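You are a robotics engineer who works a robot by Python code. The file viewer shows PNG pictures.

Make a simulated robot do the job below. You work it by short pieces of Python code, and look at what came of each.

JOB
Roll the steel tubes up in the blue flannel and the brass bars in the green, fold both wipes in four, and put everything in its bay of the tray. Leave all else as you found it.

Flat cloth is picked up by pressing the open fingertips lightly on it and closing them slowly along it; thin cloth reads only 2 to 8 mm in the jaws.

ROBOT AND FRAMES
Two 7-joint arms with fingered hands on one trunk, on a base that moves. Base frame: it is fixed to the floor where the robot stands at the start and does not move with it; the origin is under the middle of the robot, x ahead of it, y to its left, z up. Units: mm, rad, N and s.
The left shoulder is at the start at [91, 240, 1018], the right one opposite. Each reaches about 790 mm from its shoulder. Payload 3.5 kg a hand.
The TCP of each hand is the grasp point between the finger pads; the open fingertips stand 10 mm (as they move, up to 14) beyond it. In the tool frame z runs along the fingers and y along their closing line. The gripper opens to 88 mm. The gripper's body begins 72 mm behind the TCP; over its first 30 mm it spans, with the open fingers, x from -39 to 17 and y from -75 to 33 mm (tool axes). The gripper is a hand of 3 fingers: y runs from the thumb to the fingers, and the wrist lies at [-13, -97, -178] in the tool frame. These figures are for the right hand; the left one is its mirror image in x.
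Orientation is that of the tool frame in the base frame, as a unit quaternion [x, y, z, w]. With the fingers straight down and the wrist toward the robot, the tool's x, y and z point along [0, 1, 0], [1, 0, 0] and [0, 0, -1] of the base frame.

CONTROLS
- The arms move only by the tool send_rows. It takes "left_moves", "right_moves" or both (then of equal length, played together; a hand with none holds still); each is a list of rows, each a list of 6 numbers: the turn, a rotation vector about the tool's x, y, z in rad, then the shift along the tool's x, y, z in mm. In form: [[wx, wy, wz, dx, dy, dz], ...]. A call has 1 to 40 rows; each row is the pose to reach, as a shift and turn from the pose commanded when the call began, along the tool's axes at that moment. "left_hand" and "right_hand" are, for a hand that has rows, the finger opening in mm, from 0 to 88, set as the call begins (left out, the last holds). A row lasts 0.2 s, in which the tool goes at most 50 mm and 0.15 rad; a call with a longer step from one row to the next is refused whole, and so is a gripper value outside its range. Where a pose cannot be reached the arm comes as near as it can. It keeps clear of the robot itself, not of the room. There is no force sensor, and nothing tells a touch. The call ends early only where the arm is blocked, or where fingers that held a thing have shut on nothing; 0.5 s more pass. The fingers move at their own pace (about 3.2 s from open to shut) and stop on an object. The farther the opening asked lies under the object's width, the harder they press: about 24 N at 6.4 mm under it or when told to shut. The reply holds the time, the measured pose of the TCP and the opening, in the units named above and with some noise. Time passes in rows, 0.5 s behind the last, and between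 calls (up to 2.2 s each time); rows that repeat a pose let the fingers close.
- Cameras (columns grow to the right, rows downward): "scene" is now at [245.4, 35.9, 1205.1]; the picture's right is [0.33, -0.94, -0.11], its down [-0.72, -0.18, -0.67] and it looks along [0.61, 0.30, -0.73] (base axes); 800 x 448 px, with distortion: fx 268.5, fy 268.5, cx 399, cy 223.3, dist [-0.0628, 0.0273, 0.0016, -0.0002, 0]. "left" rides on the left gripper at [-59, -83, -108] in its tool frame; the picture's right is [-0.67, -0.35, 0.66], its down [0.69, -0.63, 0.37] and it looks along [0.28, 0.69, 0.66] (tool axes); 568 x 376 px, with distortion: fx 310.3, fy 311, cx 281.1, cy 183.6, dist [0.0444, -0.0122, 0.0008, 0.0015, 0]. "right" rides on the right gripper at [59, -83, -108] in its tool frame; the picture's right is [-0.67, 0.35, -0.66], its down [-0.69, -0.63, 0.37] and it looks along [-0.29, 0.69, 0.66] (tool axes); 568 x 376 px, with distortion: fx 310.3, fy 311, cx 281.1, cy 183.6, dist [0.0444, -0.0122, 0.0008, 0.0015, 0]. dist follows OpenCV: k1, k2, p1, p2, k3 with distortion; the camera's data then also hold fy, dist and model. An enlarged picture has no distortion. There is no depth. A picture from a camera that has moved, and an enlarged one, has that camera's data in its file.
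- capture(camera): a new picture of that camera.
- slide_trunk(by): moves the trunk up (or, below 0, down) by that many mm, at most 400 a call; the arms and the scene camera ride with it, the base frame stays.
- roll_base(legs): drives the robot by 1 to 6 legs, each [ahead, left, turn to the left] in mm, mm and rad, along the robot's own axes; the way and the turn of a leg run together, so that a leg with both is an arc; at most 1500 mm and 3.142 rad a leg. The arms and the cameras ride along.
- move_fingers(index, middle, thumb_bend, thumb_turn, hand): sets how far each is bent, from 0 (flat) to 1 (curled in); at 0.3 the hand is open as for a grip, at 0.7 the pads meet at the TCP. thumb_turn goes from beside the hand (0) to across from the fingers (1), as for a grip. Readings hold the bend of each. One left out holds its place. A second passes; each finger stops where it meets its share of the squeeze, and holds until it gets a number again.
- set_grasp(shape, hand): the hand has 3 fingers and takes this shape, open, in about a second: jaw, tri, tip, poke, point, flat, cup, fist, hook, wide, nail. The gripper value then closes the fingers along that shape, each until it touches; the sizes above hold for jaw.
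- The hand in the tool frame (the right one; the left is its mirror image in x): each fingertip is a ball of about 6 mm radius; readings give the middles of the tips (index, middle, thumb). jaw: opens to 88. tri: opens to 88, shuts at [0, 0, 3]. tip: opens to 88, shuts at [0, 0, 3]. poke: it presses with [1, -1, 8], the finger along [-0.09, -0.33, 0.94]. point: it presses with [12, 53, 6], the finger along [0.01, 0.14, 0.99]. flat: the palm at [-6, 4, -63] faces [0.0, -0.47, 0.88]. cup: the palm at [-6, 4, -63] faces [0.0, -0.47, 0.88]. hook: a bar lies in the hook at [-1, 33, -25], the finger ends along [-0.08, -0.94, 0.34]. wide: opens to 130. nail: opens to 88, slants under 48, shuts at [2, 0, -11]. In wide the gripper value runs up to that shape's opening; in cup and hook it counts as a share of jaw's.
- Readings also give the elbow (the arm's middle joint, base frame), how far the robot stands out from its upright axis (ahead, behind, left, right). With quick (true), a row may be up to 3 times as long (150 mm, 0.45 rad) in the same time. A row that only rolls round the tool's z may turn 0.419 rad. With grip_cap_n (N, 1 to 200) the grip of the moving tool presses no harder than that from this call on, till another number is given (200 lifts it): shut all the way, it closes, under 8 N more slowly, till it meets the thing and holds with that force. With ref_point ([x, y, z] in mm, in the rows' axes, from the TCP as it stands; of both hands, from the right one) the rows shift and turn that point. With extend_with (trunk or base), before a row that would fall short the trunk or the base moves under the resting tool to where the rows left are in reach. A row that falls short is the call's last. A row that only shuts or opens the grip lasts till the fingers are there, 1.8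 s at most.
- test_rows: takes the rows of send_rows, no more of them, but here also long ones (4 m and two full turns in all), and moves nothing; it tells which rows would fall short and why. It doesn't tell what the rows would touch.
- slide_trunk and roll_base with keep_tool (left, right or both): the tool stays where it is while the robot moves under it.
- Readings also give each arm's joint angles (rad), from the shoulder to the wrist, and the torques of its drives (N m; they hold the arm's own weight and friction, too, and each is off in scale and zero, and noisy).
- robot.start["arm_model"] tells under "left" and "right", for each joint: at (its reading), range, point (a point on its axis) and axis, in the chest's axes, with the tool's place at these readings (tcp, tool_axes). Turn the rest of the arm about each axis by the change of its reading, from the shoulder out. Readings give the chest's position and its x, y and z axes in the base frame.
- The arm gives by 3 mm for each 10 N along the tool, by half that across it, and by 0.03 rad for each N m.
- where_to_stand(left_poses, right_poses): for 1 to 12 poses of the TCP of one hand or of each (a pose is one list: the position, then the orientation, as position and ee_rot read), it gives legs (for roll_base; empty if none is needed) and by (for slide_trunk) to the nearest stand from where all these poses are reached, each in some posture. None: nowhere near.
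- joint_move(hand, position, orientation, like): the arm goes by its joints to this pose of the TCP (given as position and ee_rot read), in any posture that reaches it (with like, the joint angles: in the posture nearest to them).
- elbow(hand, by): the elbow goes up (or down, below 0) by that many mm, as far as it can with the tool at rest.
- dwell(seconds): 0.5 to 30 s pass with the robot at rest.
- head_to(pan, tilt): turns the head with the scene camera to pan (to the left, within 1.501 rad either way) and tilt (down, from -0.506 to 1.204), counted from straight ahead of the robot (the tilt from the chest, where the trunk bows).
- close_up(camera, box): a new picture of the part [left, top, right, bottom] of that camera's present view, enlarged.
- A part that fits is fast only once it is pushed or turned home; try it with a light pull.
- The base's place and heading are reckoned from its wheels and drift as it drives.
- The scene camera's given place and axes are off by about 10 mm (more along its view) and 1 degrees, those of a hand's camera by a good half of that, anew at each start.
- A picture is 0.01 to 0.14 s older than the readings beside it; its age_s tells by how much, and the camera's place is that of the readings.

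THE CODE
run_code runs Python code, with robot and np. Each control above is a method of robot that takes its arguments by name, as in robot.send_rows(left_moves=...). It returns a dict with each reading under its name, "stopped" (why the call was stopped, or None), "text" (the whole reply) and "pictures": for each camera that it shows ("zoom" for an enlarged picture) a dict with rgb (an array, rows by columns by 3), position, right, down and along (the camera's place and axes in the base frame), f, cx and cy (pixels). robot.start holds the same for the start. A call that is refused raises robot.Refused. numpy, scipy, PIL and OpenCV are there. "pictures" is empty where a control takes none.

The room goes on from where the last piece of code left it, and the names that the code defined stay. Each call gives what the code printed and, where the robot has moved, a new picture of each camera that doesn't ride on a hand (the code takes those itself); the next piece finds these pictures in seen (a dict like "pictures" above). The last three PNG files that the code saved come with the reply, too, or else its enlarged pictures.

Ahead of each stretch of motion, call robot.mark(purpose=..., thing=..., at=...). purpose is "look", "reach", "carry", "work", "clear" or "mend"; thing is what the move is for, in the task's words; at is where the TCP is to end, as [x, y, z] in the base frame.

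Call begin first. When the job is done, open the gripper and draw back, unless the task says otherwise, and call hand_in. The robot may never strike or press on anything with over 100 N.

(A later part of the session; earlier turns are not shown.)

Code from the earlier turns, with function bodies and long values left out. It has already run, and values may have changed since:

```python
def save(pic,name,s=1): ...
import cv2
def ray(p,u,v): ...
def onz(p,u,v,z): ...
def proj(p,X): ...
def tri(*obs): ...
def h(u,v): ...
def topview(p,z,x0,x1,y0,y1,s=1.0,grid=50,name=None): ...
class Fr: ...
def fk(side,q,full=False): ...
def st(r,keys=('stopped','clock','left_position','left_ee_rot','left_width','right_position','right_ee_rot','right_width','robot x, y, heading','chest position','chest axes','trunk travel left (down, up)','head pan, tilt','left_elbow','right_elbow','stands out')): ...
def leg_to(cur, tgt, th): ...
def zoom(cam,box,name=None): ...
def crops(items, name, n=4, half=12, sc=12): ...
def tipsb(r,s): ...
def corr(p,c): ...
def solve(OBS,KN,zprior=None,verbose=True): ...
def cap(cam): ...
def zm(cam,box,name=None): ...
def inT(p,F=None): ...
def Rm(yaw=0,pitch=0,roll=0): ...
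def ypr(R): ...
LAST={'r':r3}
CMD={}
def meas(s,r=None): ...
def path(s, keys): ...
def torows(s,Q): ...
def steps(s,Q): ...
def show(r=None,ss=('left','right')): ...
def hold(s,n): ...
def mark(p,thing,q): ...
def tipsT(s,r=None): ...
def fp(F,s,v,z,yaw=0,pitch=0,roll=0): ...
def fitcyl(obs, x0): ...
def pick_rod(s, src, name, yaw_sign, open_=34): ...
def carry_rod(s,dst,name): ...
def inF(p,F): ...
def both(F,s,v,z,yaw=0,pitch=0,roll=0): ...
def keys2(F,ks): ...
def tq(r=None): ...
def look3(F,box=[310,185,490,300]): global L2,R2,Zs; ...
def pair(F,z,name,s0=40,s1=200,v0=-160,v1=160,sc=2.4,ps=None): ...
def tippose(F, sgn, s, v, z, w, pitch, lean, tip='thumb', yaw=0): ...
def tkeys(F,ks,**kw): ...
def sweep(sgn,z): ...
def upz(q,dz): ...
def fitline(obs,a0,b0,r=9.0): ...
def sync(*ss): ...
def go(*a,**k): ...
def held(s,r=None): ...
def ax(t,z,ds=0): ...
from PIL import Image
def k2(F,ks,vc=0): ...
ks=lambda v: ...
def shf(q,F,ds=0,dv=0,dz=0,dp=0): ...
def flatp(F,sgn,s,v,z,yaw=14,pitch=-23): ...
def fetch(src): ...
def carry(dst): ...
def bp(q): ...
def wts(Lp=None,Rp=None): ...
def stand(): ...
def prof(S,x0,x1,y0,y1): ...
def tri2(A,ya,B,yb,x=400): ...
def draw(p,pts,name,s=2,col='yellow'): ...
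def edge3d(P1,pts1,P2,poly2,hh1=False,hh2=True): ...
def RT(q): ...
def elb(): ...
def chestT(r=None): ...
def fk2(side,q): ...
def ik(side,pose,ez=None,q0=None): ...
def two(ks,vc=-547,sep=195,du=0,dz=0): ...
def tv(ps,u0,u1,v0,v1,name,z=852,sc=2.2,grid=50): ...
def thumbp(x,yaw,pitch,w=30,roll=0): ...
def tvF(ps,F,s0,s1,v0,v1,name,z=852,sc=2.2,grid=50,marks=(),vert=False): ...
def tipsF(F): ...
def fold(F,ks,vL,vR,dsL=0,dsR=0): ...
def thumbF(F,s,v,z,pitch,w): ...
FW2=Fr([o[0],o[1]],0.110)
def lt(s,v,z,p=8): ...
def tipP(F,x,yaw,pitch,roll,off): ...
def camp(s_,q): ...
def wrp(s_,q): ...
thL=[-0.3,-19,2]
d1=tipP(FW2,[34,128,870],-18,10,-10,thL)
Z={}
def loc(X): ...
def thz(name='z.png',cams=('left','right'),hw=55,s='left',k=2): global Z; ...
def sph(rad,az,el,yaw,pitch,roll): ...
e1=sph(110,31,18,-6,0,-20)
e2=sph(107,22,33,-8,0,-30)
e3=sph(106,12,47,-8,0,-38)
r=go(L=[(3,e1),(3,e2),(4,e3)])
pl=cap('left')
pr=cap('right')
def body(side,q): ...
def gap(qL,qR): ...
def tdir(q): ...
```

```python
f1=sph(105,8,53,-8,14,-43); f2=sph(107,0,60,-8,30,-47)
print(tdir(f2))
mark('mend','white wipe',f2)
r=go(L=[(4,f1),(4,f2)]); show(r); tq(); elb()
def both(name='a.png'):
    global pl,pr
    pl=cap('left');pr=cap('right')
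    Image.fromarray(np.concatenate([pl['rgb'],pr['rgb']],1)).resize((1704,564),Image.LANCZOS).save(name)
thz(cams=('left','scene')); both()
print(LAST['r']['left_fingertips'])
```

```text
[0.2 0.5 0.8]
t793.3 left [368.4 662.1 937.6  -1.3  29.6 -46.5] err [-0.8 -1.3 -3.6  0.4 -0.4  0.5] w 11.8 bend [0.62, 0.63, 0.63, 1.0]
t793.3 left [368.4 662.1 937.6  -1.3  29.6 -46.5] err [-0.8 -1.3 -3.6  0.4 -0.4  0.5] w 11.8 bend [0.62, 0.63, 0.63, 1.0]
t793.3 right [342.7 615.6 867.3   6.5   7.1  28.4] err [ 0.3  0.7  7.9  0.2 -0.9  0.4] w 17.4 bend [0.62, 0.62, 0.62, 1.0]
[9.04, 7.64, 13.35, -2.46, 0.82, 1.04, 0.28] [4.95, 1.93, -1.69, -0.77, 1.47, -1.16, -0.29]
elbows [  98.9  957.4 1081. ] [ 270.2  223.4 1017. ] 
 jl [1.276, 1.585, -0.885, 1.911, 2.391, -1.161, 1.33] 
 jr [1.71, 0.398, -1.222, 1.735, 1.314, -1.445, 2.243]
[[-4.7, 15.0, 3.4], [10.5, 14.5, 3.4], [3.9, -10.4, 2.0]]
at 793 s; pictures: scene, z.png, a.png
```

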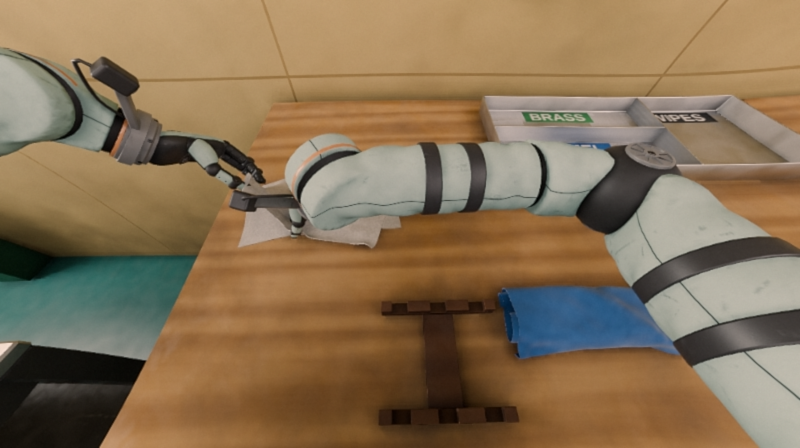

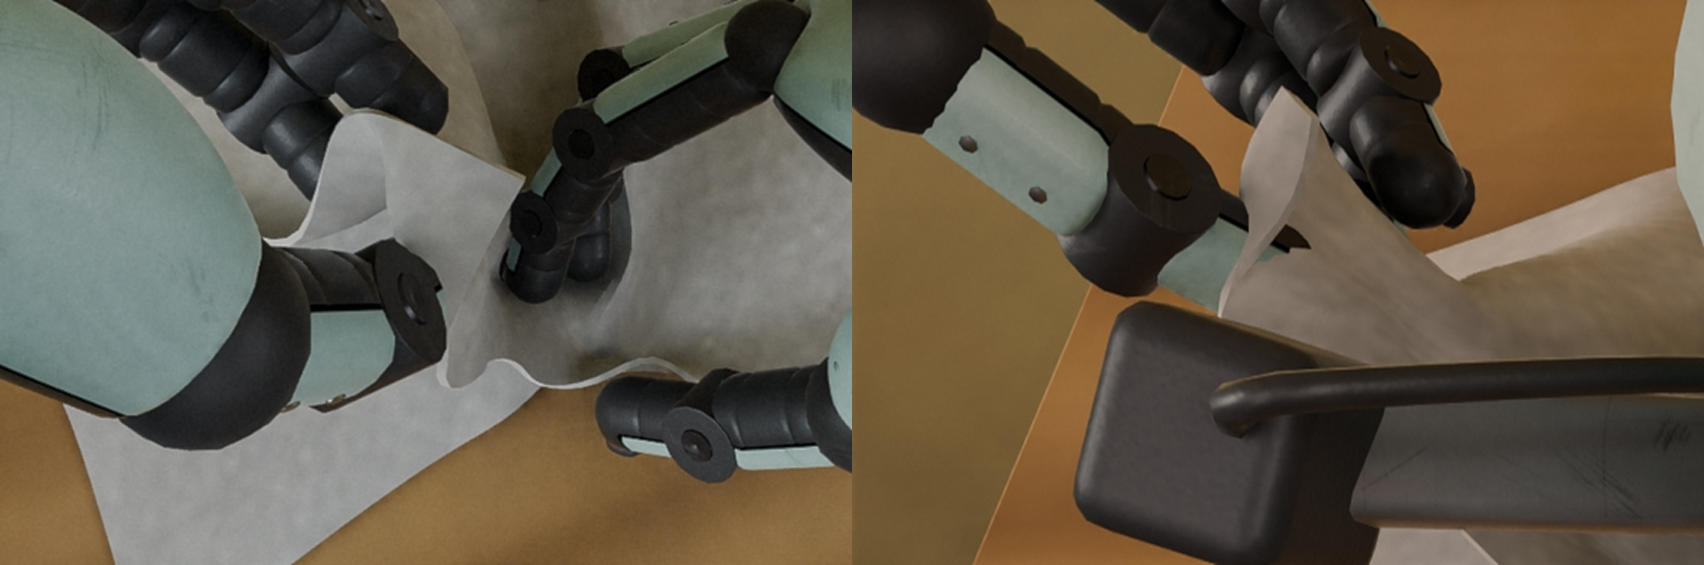

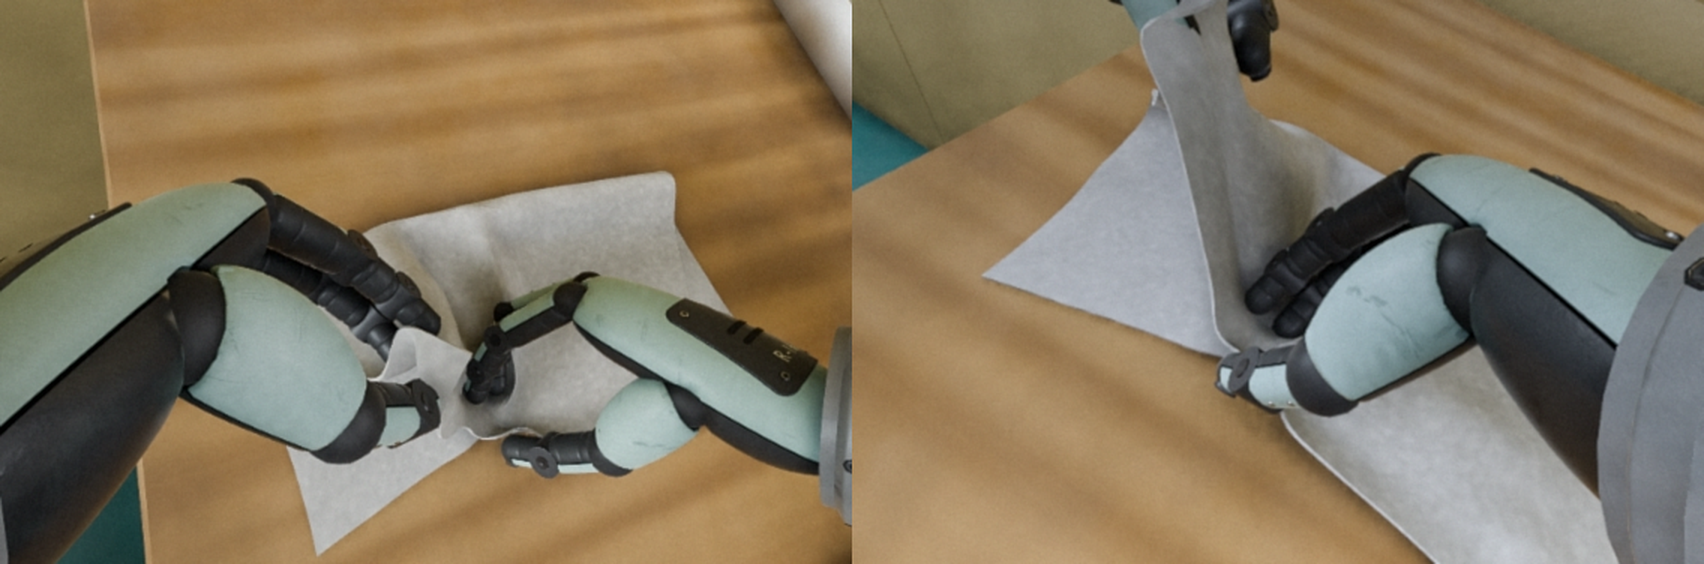

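```python
th=np.array(tipsT('left'))[2]
def three(hw=32,off=(0,0,0)):
    global th
    th=np.array(tipsT('left'))[2]
    for c in ('left','right','scene'):
        p=cap(c); P=inT(p); px=proj(P,th+off)[0]; H,W=p['rgb'].shape[:2]
        d=np.linalg.norm(P['position']-th); w=P['f']*hw/d
        y0=max(0,px[1]-w*0.66)
        Z[c]=zm(c,[px[0]-w,y0,px[0]+w,y0+w*1.32])
        im=np.ascontiguousarray(Z[c]['rgb'].copy()); PZ=inT(Z[c])
        im=cv2.resize(im,None,fx=2,fy=2,interpolation=cv2.INTER_CUBIC)
        for t in tipsT('left'):
            q=proj(PZ,t)[0]; r=PZ['f']*6/np.linalg.norm(PZ['position']-t)
            cv2.circle(im,(int(q[0]*2),int(q[1]*2)),int(r*2),(0,255,255),1)
        Image.fromarray(im).save(f'z_{c}.png')
three(36)
```

```text
at 793 s; pictures: z_left.png, z_right.png, z_scene.png
```

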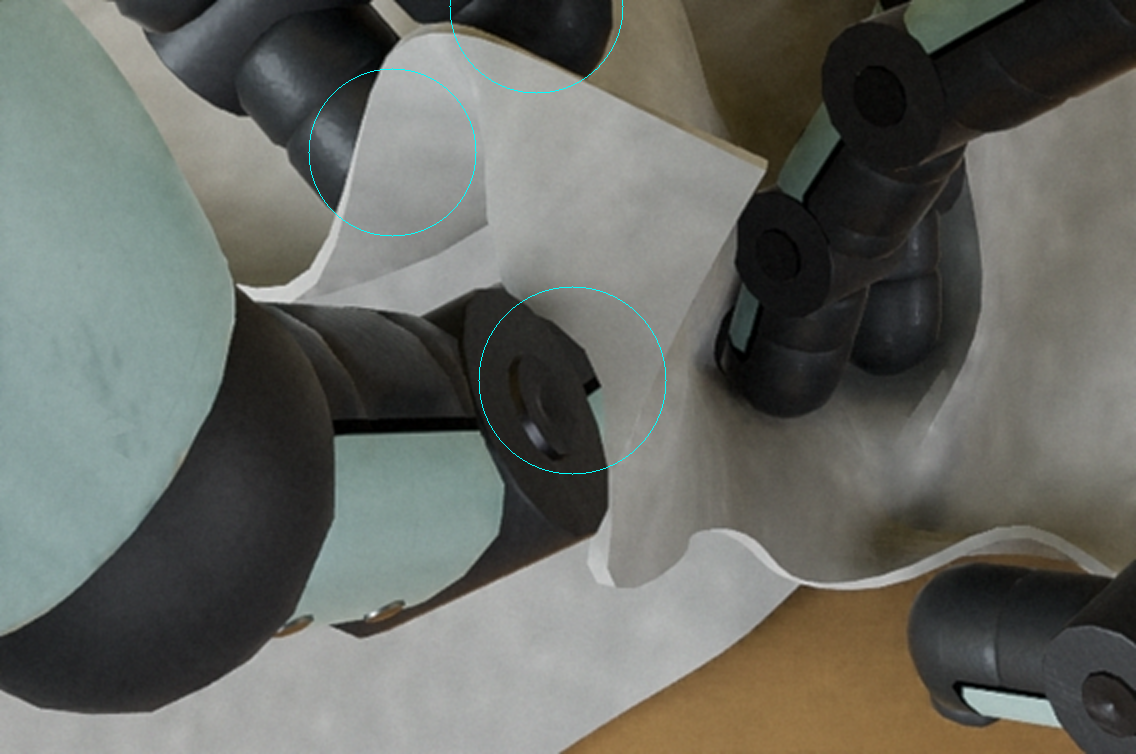

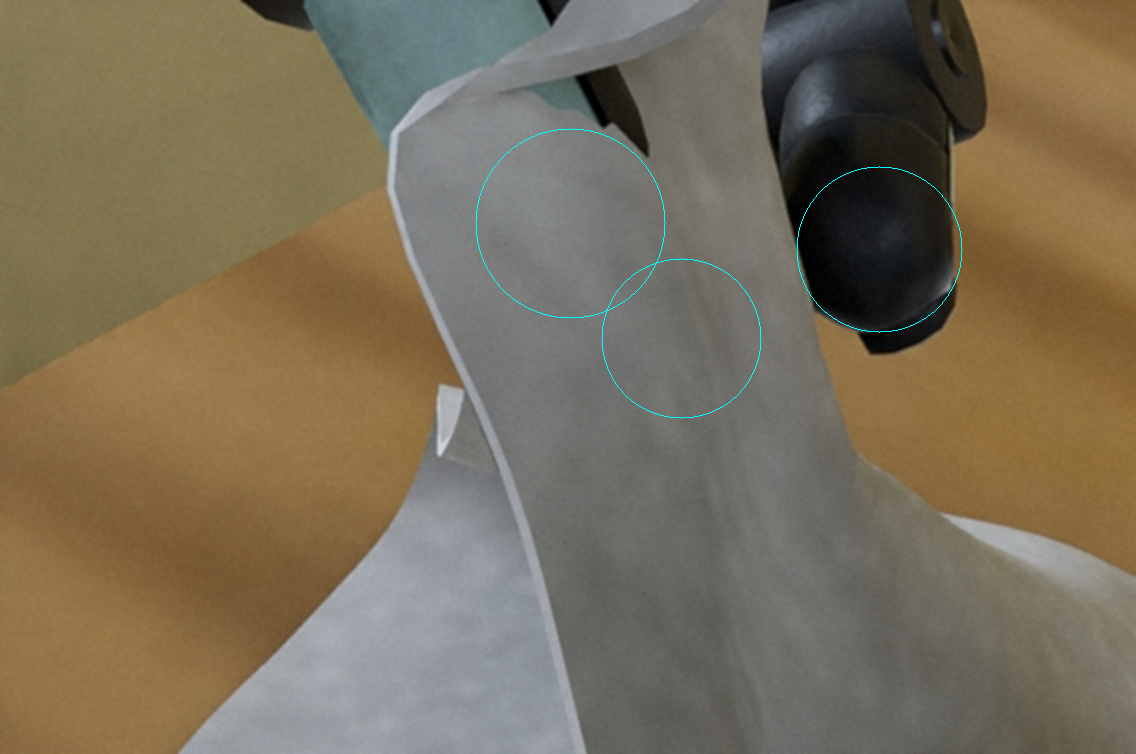

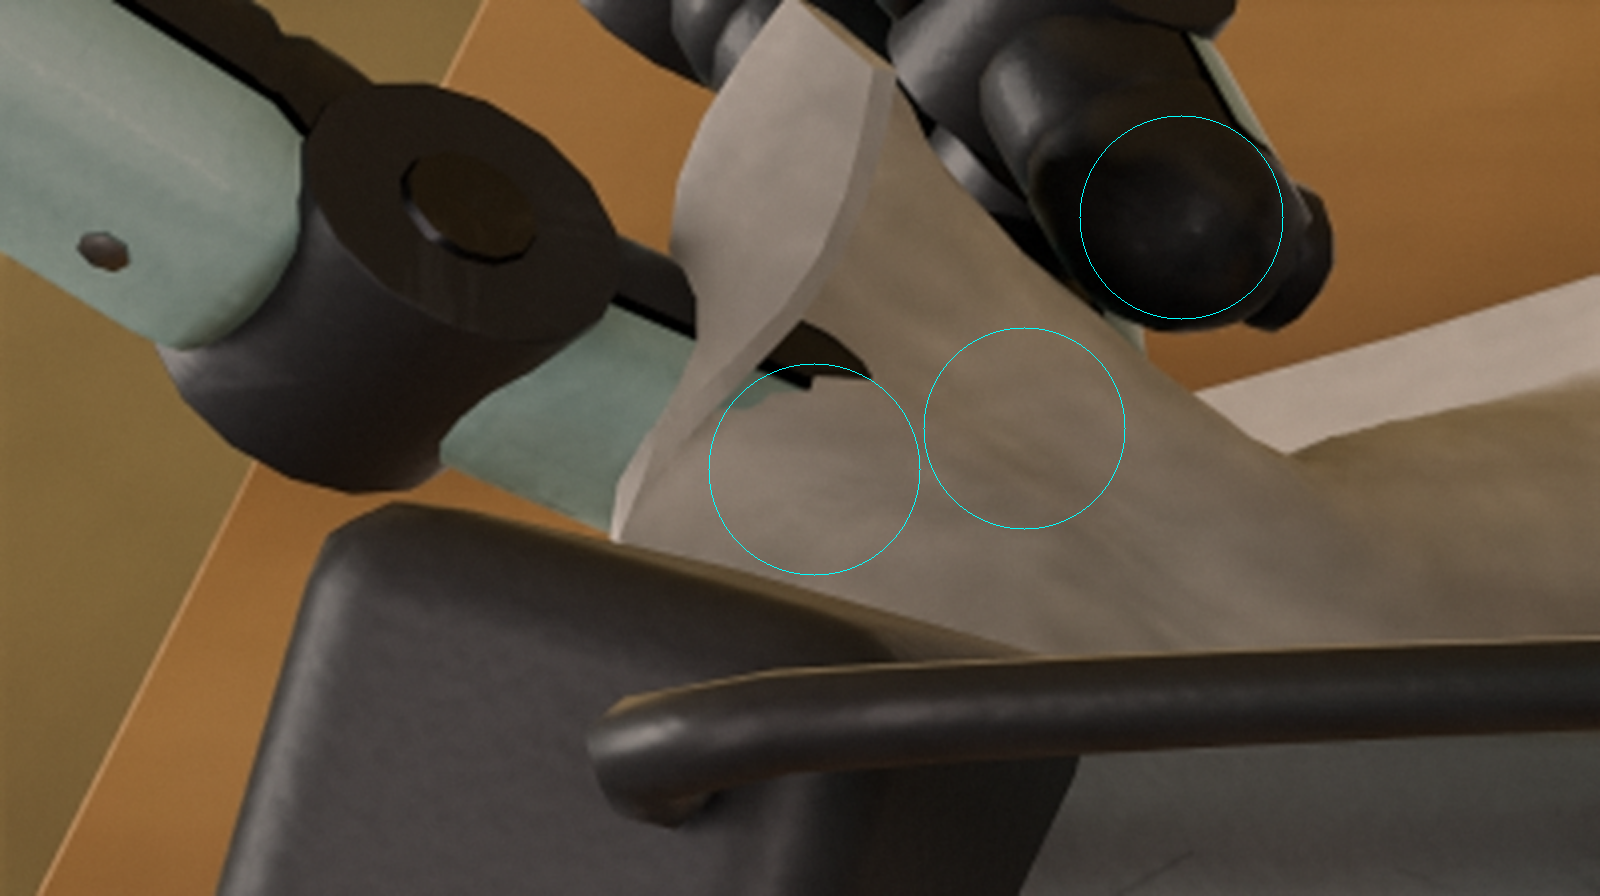

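```python
PL=inT(Z['left']);PR=inT(Z['right']);PS=inT(Z['scene'])
q=meas('left',LAST['r']); R=RT(q)
def T3(**k):
    ob=[({'l':PL,'r':PR,'s':PS}[c],v[0]/2,v[1]/2) for c,v in k.items()]
    return tri(*ob)
J,e=T3(l=(545,405),s=(470,205)); print('J',loc(J),e)
j=loc(J); ax=-np.array([0,j[1],j[2]]); ax/=np.linalg.norm(ax); fr=np.array([0,ax[2],-ax[1]]); print(ax)
def lt(X): d=R.T@(np.array(X)-th); return np.array([d[0],d@fr,d@ax]).round(1)
for k,o in {'A':dict(l=(768,163),s=(885,70)),'B':dict(l=(455,28),s=(795,0)),'V':dict(l=(598,570),r=(395,135),s=(615,535)),'V2':dict(l=(598,570),r=(395,135)),'W':dict(l=(715,533),r=(500,465))}.items():
    X,e=T3(**o); print(k,e,'outer,front,axis',lt(X))
print('pin',lt(tipsT('right')[1]))
```

```text
J [ -7.2 -10.6 -15.8] [0.1, 0.1]
[-0.   0.6  0.8]
A [0.1, 0.1] outer,front,axis [-21.4   1.8  -7.1]
B [0.3, 0.3] outer,front,axis [-11.8  20.   -5.6]
V [0.2, 0.3, 0.5] outer,front,axis [ 1.6 -8.8 -9.4]
V2 [0.0, 0.0] outer,front,axis [ 1.6 -8.9 -9.7]
W [1.4, 1.4] outer,front,axis [  3.6 -13.3   6. ]
pin [ 13.6 -15.3  95.6]
at 793 s; pictures: none, as the robot has not moved
```

```python
g1=sph(96,0,58,-8,28,-43); g2=sph(92,8,42,-8,18,-28); g3=sph(100,15,22,-8,8,-14)
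for q in (g1,g2,g3): print(q,tdir(q),gap(q,CMD['right']))
mark('mend','white wipe',g3)
r=go(L=[(2,g1),(5,g2),(5,g3)]); show(r); tq(); elb()
print(LAST['r']['left_fingertips'])
three(40)
```

```text
[369.9 660.7 930.6  -1.7  28.  -43. ] [0.1 0.5 0.9] (np.float64(34.1), np.int64(0), np.int64(1))
[378.7 678.  914.2  -1.7  18.  -28. ] [-0.4  0.2  0.9] (np.float64(47.4), np.int64(0), np.int64(1))
[391.2 700.9 893.7  -1.7   8.  -14. ] [-0.8 -0.1  0.6] (np.float64(31.3), np.int64(6), np.int64(6))
t796.6 left [390.8 701.3 893.4  -1.5   8.1 -14.1] err [-0.3  0.4 -0.3  0.2  0.1 -0.1] w 17.4 bend [0.62, 0.63, 0.6, 1.0]
t796.6 left [390.8 701.3 893.4  -1.5   8.1 -14.1] err [-0.3  0.4 -0.3  0.2  0.1 -0.1] w 17.4 bend [0.62, 0.63, 0.6, 1.0]
t796.6 right [342.9 615.1 866.2   6.4   7.2  28.1] err [ 0.5  0.2  6.8  0.1 -0.8  0.1] w 18.1 bend [0.62, 0.62, 0.62, 1.0]
[5.75, 5.73, 7.89, -0.42, 0.01, 0.25, 0.11] [6.56, 1.09, -0.3, 0.49, 1.55, -0.55, -0.14]
elbows [ 107.1  953.7 1080. ] [ 270.5  224.3 1016. ] 
 jl [1.314, 1.56, -0.93, 2.054, 1.775, -1.244, 1.337] 
 jr [1.71, 0.398, -1.225, 1.73, 1.318, -1.447, 2.239]
[[-4.7, 15.0, 3.4], [10.5, 14.5, 3.4], [0.8, -16.5, 1.8]]
at 797 s; pictures: scene, z_left.png, z_right.png, z_scene.png
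```

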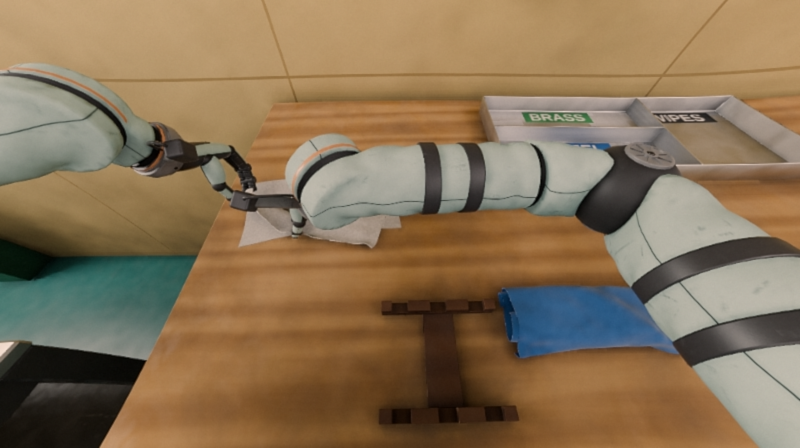

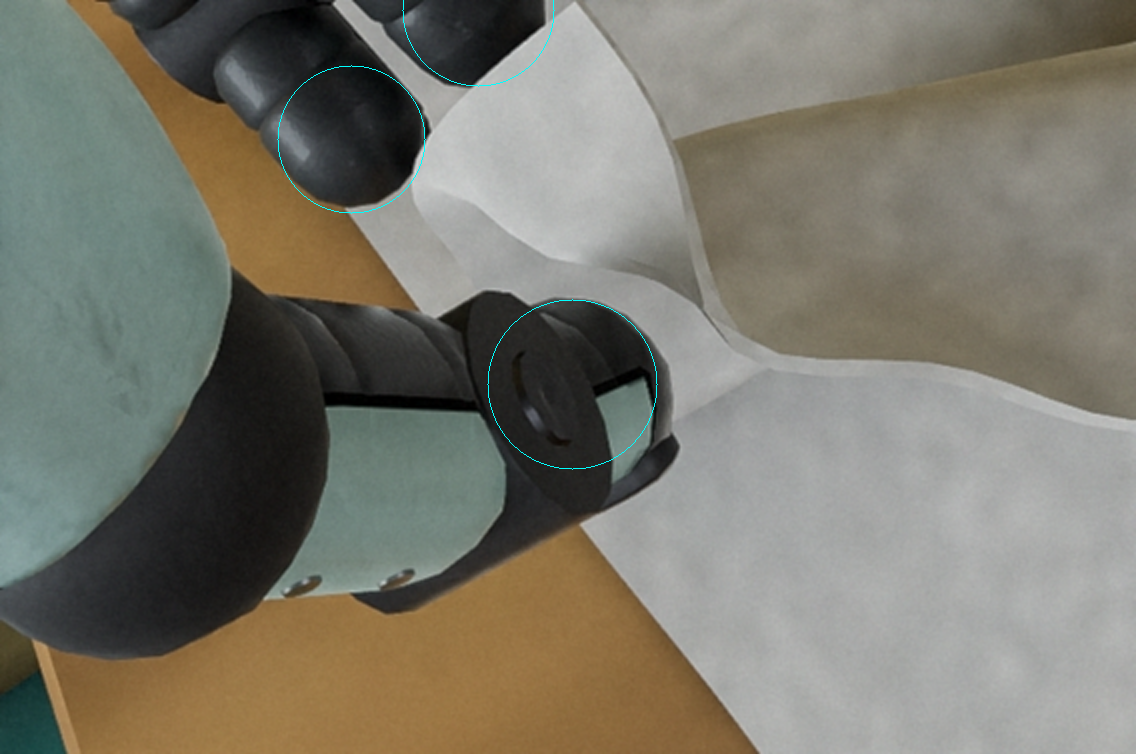

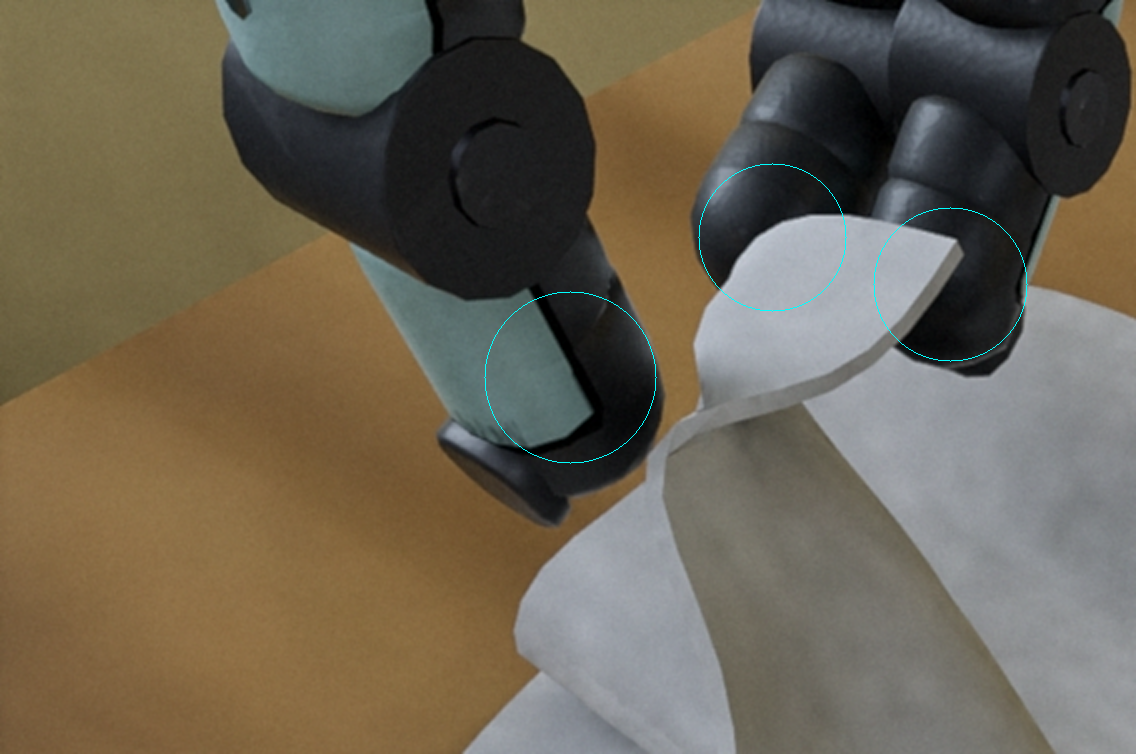

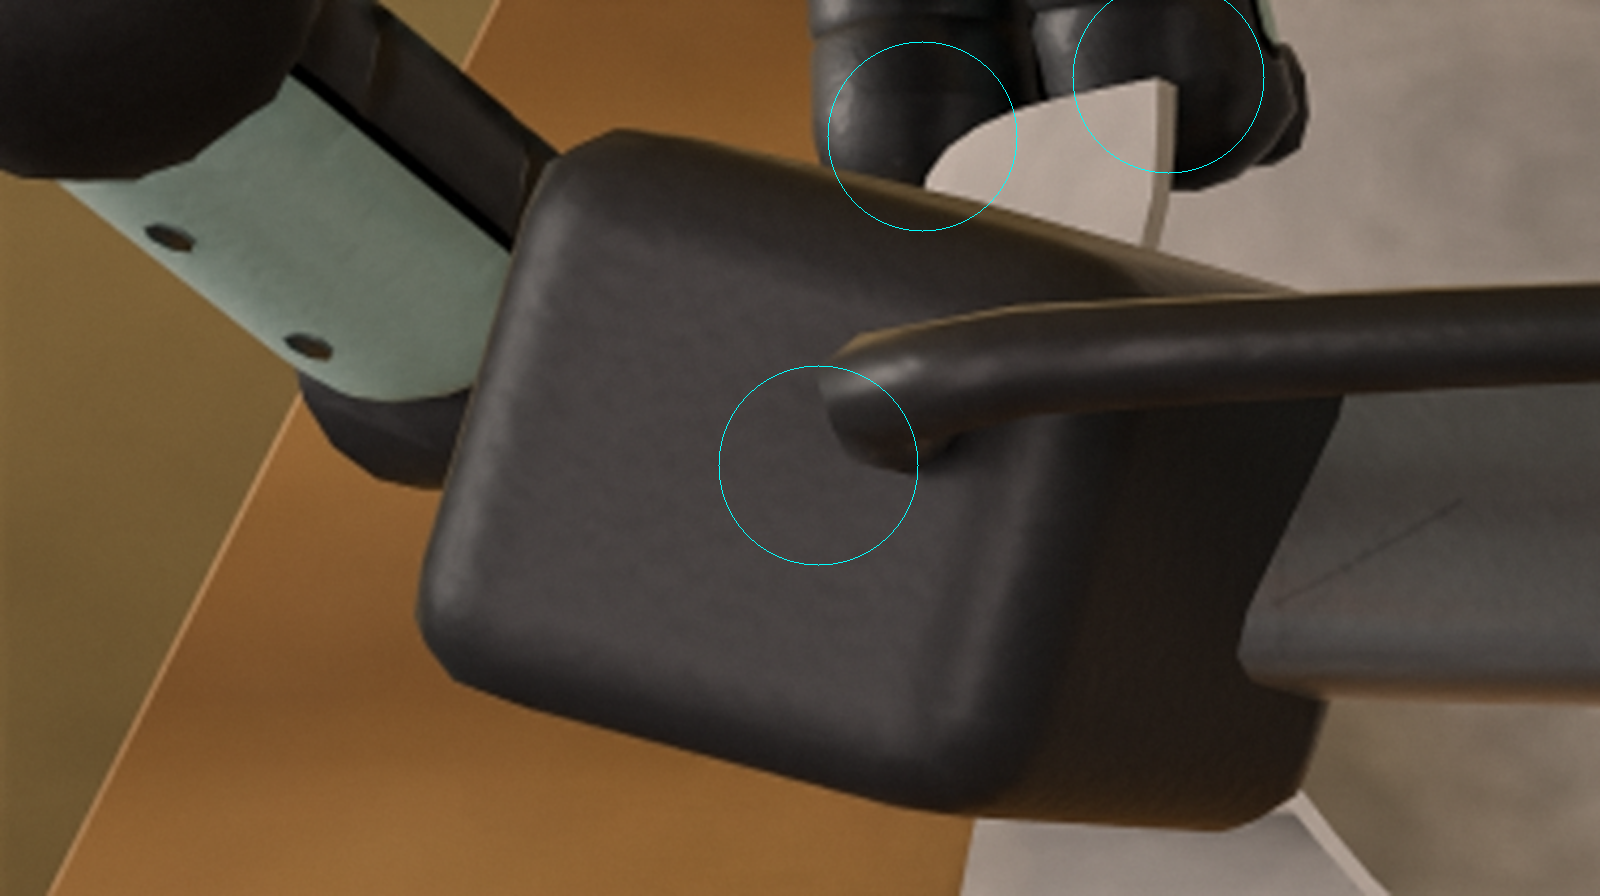

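```python
PL=inT(Z['left']);PR=inT(Z['right']);PS=inT(Z['scene'])
for k,o in {'A':dict(l=(578,3),r=(960,245),s=(1165,83)),'B':dict(l=(415,185),r=(720,285)),'V':dict(l=(740,350),r=(660,460))}.items():
    X,e=T3(**o); print(k,e,FW2.t(X))
print(tipsF(FW2))
both()
z=zm('scene',[215,150,425,268]);Image.fromarray(z['rgb']).resize((1600,896),Image.BICUBIC).save('b.png')
tvF([z,pr,pl],FW2,-60,180,-170,190,'c.png',sc=1.7,marks=tipsF(FW2))
```

```text
A [0.1, 0.4, 0.5] [ 62.7 110.5 901.6]
B [0.7, 0.7] [ 67.9 130.6 887.2]
V [0.1, 0.1] [ 38.3 116.8 897.4]
[array([ 75.4, 117.8, 889.2]), array([ 76.4, 132.5, 885.6]), array([ 45.3, 127.7, 893.8]), array([ 19.7,  50.3, 864. ]), array([ 18.7,  37.5, 857.8]), array([-11. ,  45.3, 865. ])]
at 797 s; pictures: a.png, b.png, c.png
```

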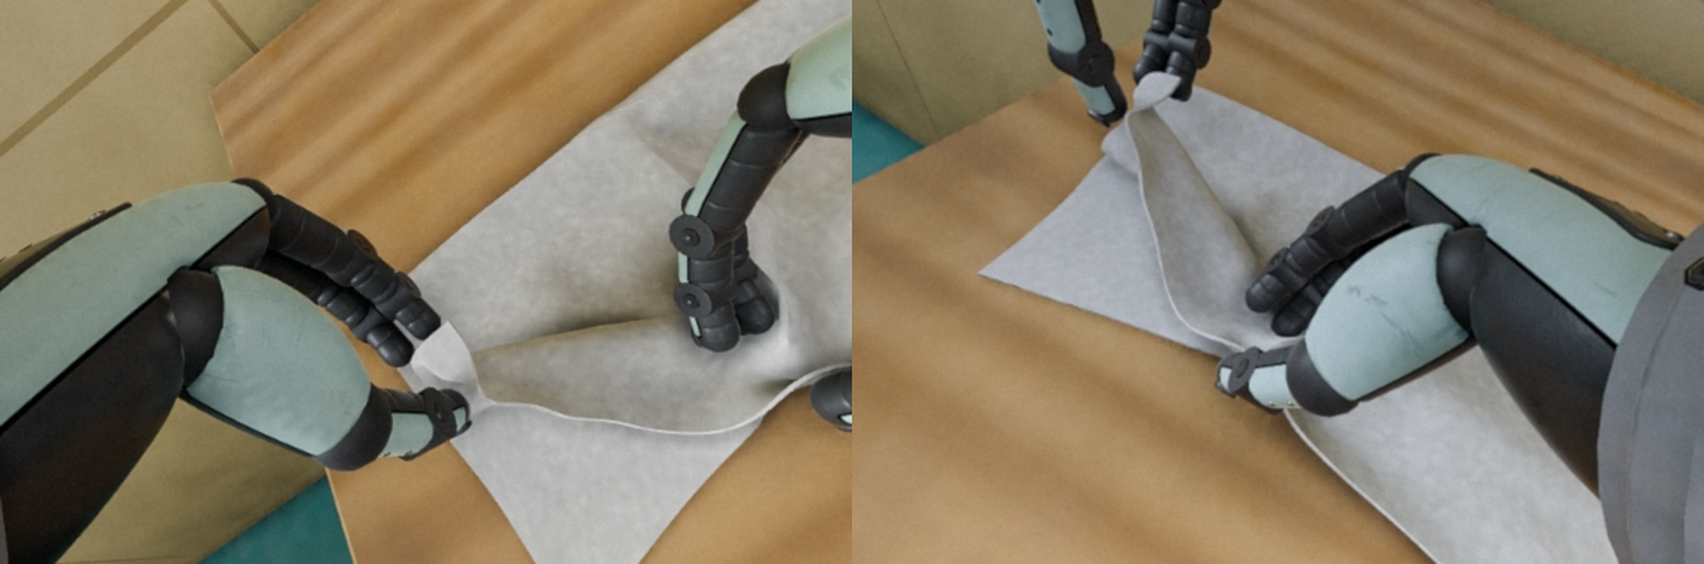

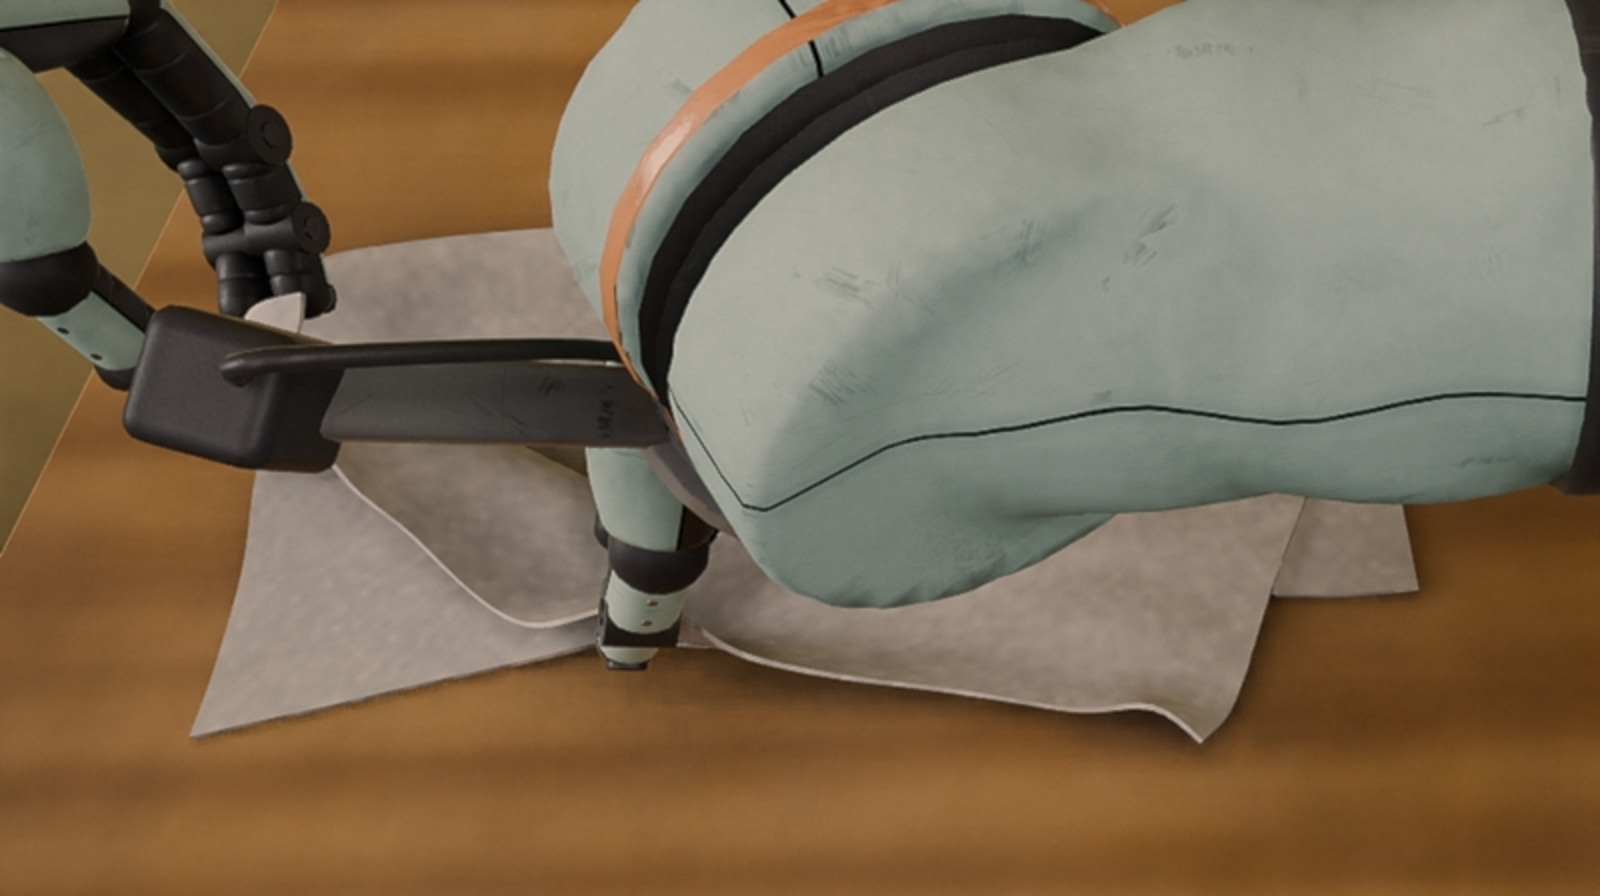

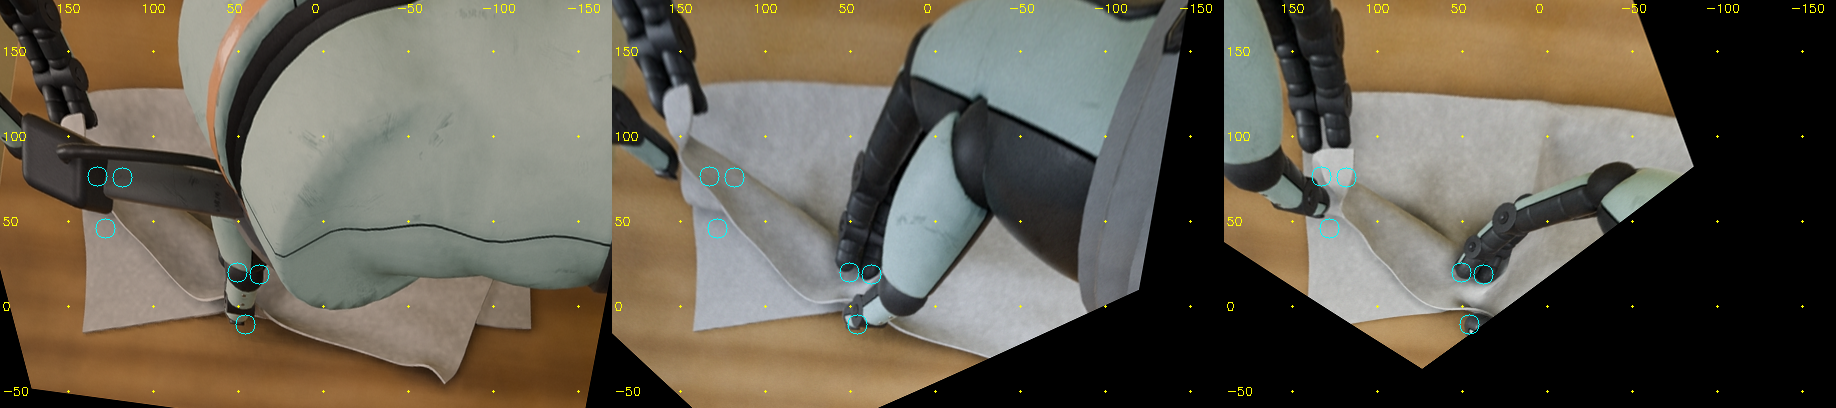

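```python
midL=[9,15,3]
l1=shf(CMD['left'],FW2,3,14,16,0); l2=fp(FW2,45,150,935,-5,8,-18); l3=tipP(FW2,[0,130,905],0,8,-20,midL)
r1=upz(CMD['right'],22); r2=fp(FW2,-15,-15,915,5,3,18); r3=fp(FW2,-36,-58,905,12,0,8)
print(gap(l1,r1),gap(l2,r2),gap(l3,r3),ik('left',l3,1050)[:2],ik('right',r3,1030)[:2])
mark('mend','white wipe',r3)
r=go(L=[(3,l1),(3,l2),(4,l3)],R=[(3,r1),(3,r2),(4,r3)],lh=20,rh=30); show(r); elb()
both()
z=zm('scene',[215,150,425,268]);Image.fromarray(z['rgb']).resize((1600,896),Image.BICUBIC).save('b.png')
tvF([z,pl,pr],FW2,-80,180,-170,200,'c.png',sc=1.7,marks=tipsF(FW2))
```

```text
(np.float64(40.5), np.int64(6), np.int64(6)) (np.float64(98.4), np.int64(6), np.int64(6)) (np.float64(93.9), np.int64(6), np.int64(6)) (array([ 0.7,  1.6, -0.2,  2.3,  1.8, -1.4,  1.7]), array([  56.4,  976.7, 1050. ])) (array([ 1.7,  0.6, -1.1,  2.1,  1.5, -1.9,  2.1]), array([ 266.1,  161.6, 1030. ]))
t799.5 left [316.4 691.  913.    6.5   7.7 -19.9] err [ 0.6  0.5  0.1  0.2 -0.3  0.1] w 20.7 bend [0.61, 0.61, 0.61, 1.0]
t799.5 right [313.5 508.7 905.6  18.5  -0.1   7.9] err [-0.4  0.1  0.6  0.2 -0.1 -0.1] w 30.3 bend [0.56, 0.56, 0.56, 1.0]
t799.5 left [316.4 691.  913.    6.5   7.7 -19.9] err [ 0.6  0.5  0.1  0.2 -0.3  0.1] w 20.7 bend [0.61, 0.61, 0.61, 1.0]
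t799.5 right [313.5 508.7 905.6  18.5  -0.1   7.9] err [-0.4  0.1  0.6  0.2 -0.1 -0.1] w 30.3 bend [0.56, 0.56, 0.56, 1.0]
elbows [  42.5  968.4 1121. ] [ 265.3  156.6 1081. ] 
 jl [1.257, 1.82, -0.873, 2.386, 1.724, -1.11, 1.651] 
 jr [1.845, 0.675, -1.25, 2.089, 1.534, -1.676, 2.087]
at 799 s; pictures: scene, a.png, b.png, c.png
```

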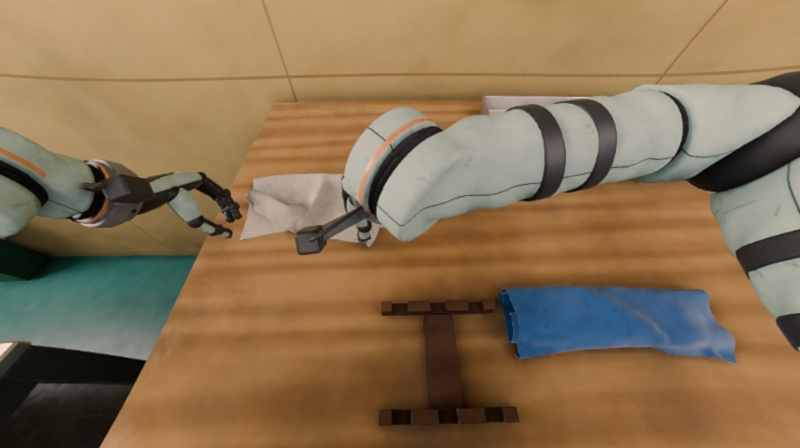

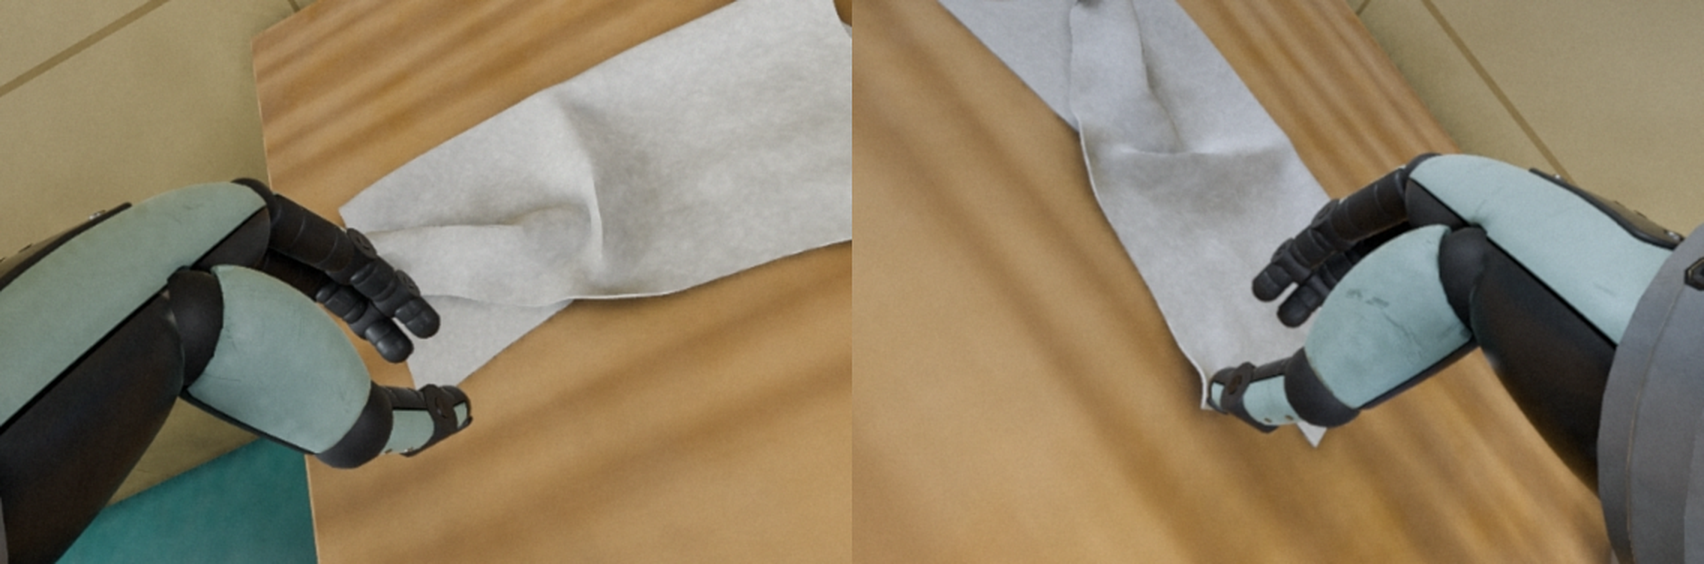

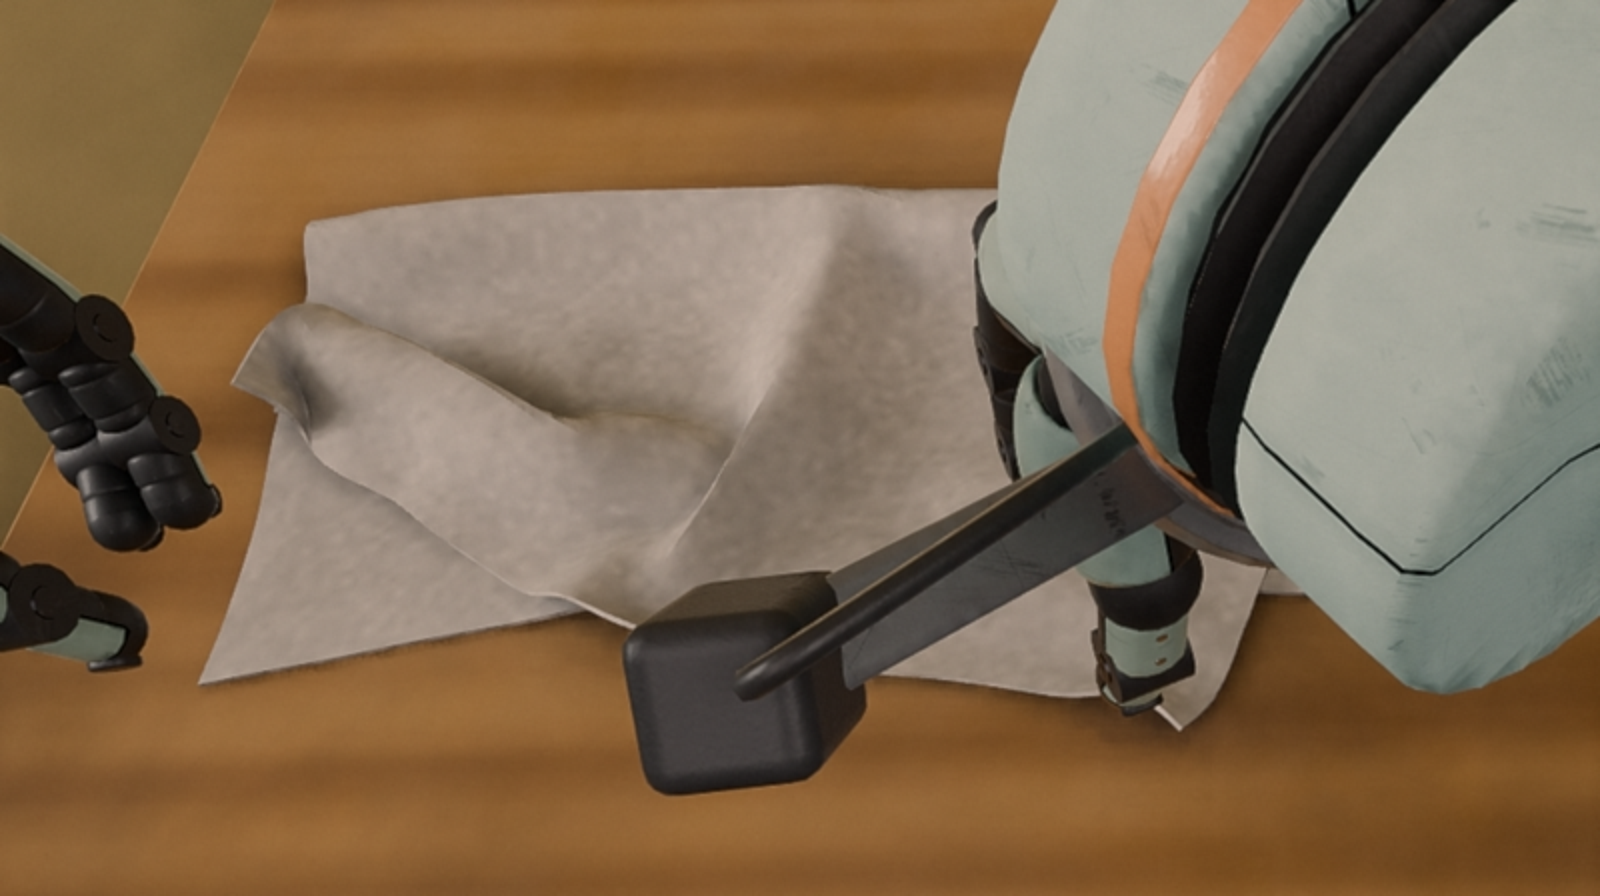

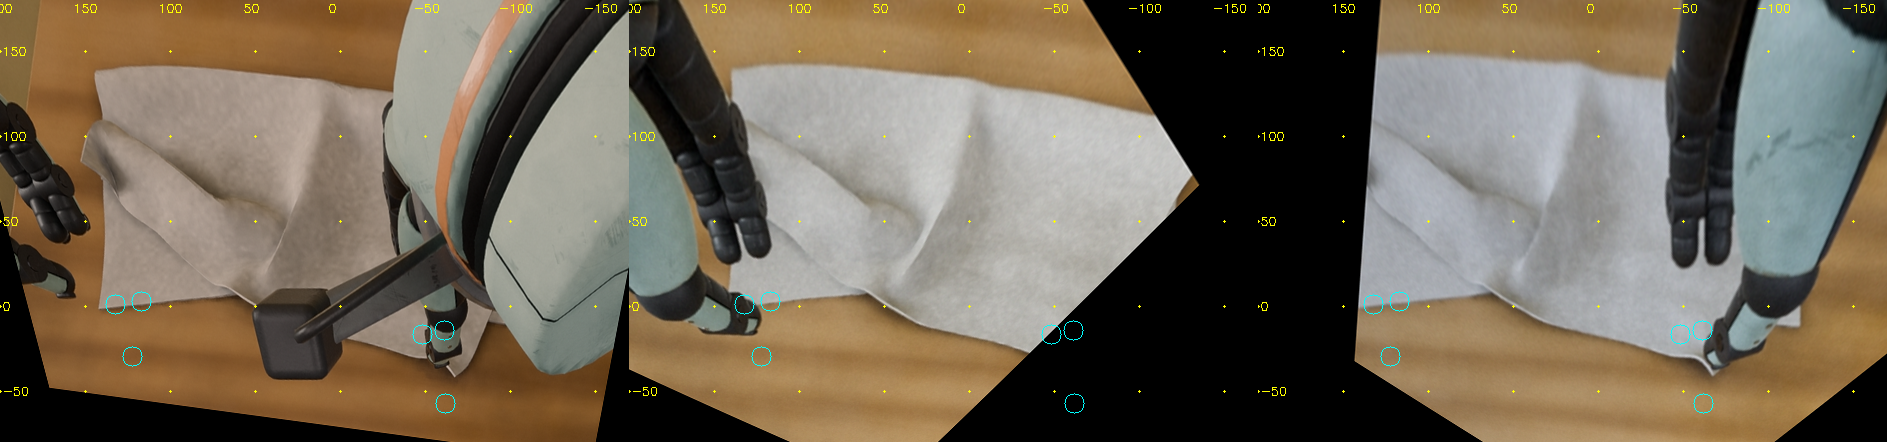

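```python
l4=fp(FW2,72,132,905,18,0,-8)
print(gap(l4,r3),ik('left',l4,1080)[:2])
mark('mend','white wipe',l4)
r=go(L=[(5,l4)],lh=44); show(r); elb()
pl=cap('left');pr=cap('right')
def zat(c,X,hw):
    p=cap(c); P=inT(p); px=proj(P,X)[0]; H,W=p['rgb'].shape[:2]
    d=np.linalg.norm(P['position']-np.array(X)); w=P['f']*hw/d; hh=w*H/W
    x0=min(max(0,px[0]-w),W-2*w); y0=min(max(0,px[1]-hh),H-2*hh)
    Z[c]=zm(c,[x0,y0,x0+2*w,y0+2*hh])
    Image.fromarray(cv2.resize(Z[c]['rgb'],None,fx=2,fy=2,interpolation=cv2.INTER_CUBIC)).save(f'z_{c}.png'); return Z[c]
X=FW2.b([70,120,865]); zat('left',X,75); zat('scene',X,90); zat('right',FW2.b([-25,-70,860]),70)
```

```text
(np.float64(90.6), np.int64(6), np.int64(4)) (array([ 1.4,  1.5, -1. ,  2.2,  1.6, -1.7,  2.1]), array([ 133.9,  940.2, 1080. ]))
t800.9 left [401.  710.  905.2  24.3   0.   -7.9] err [ 0.7  0.7  0.2 -0.   0.   0.1] w 43.3 bend [0.5, 0.5, 0.51, 1.0]
t800.9 left [401.  710.  905.2  24.3   0.   -7.9] err [ 0.7  0.7  0.2 -0.   0.   0.1] w 43.3 bend [0.5, 0.5, 0.51, 1.0]
t800.9 right [313.5 508.7 905.2  18.5   0.    7.9] err [-0.4  0.1  0.2  0.2  0.  -0.1] w 30.3 bend [0.56, 0.56, 0.56, 1.0]
elbows [ 130.9  939.6 1083. ] [ 265.3  156.6 1081. ] 
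 jl [1.449, 1.485, -1.021, 2.189, 1.567, -1.682, 2.115] 
 jr [1.843, 0.674, -1.251, 2.089, 1.532, -1.676, 2.089]
at 801 s; pictures: scene, z_left.png, z_scene.png, z_right.png
```

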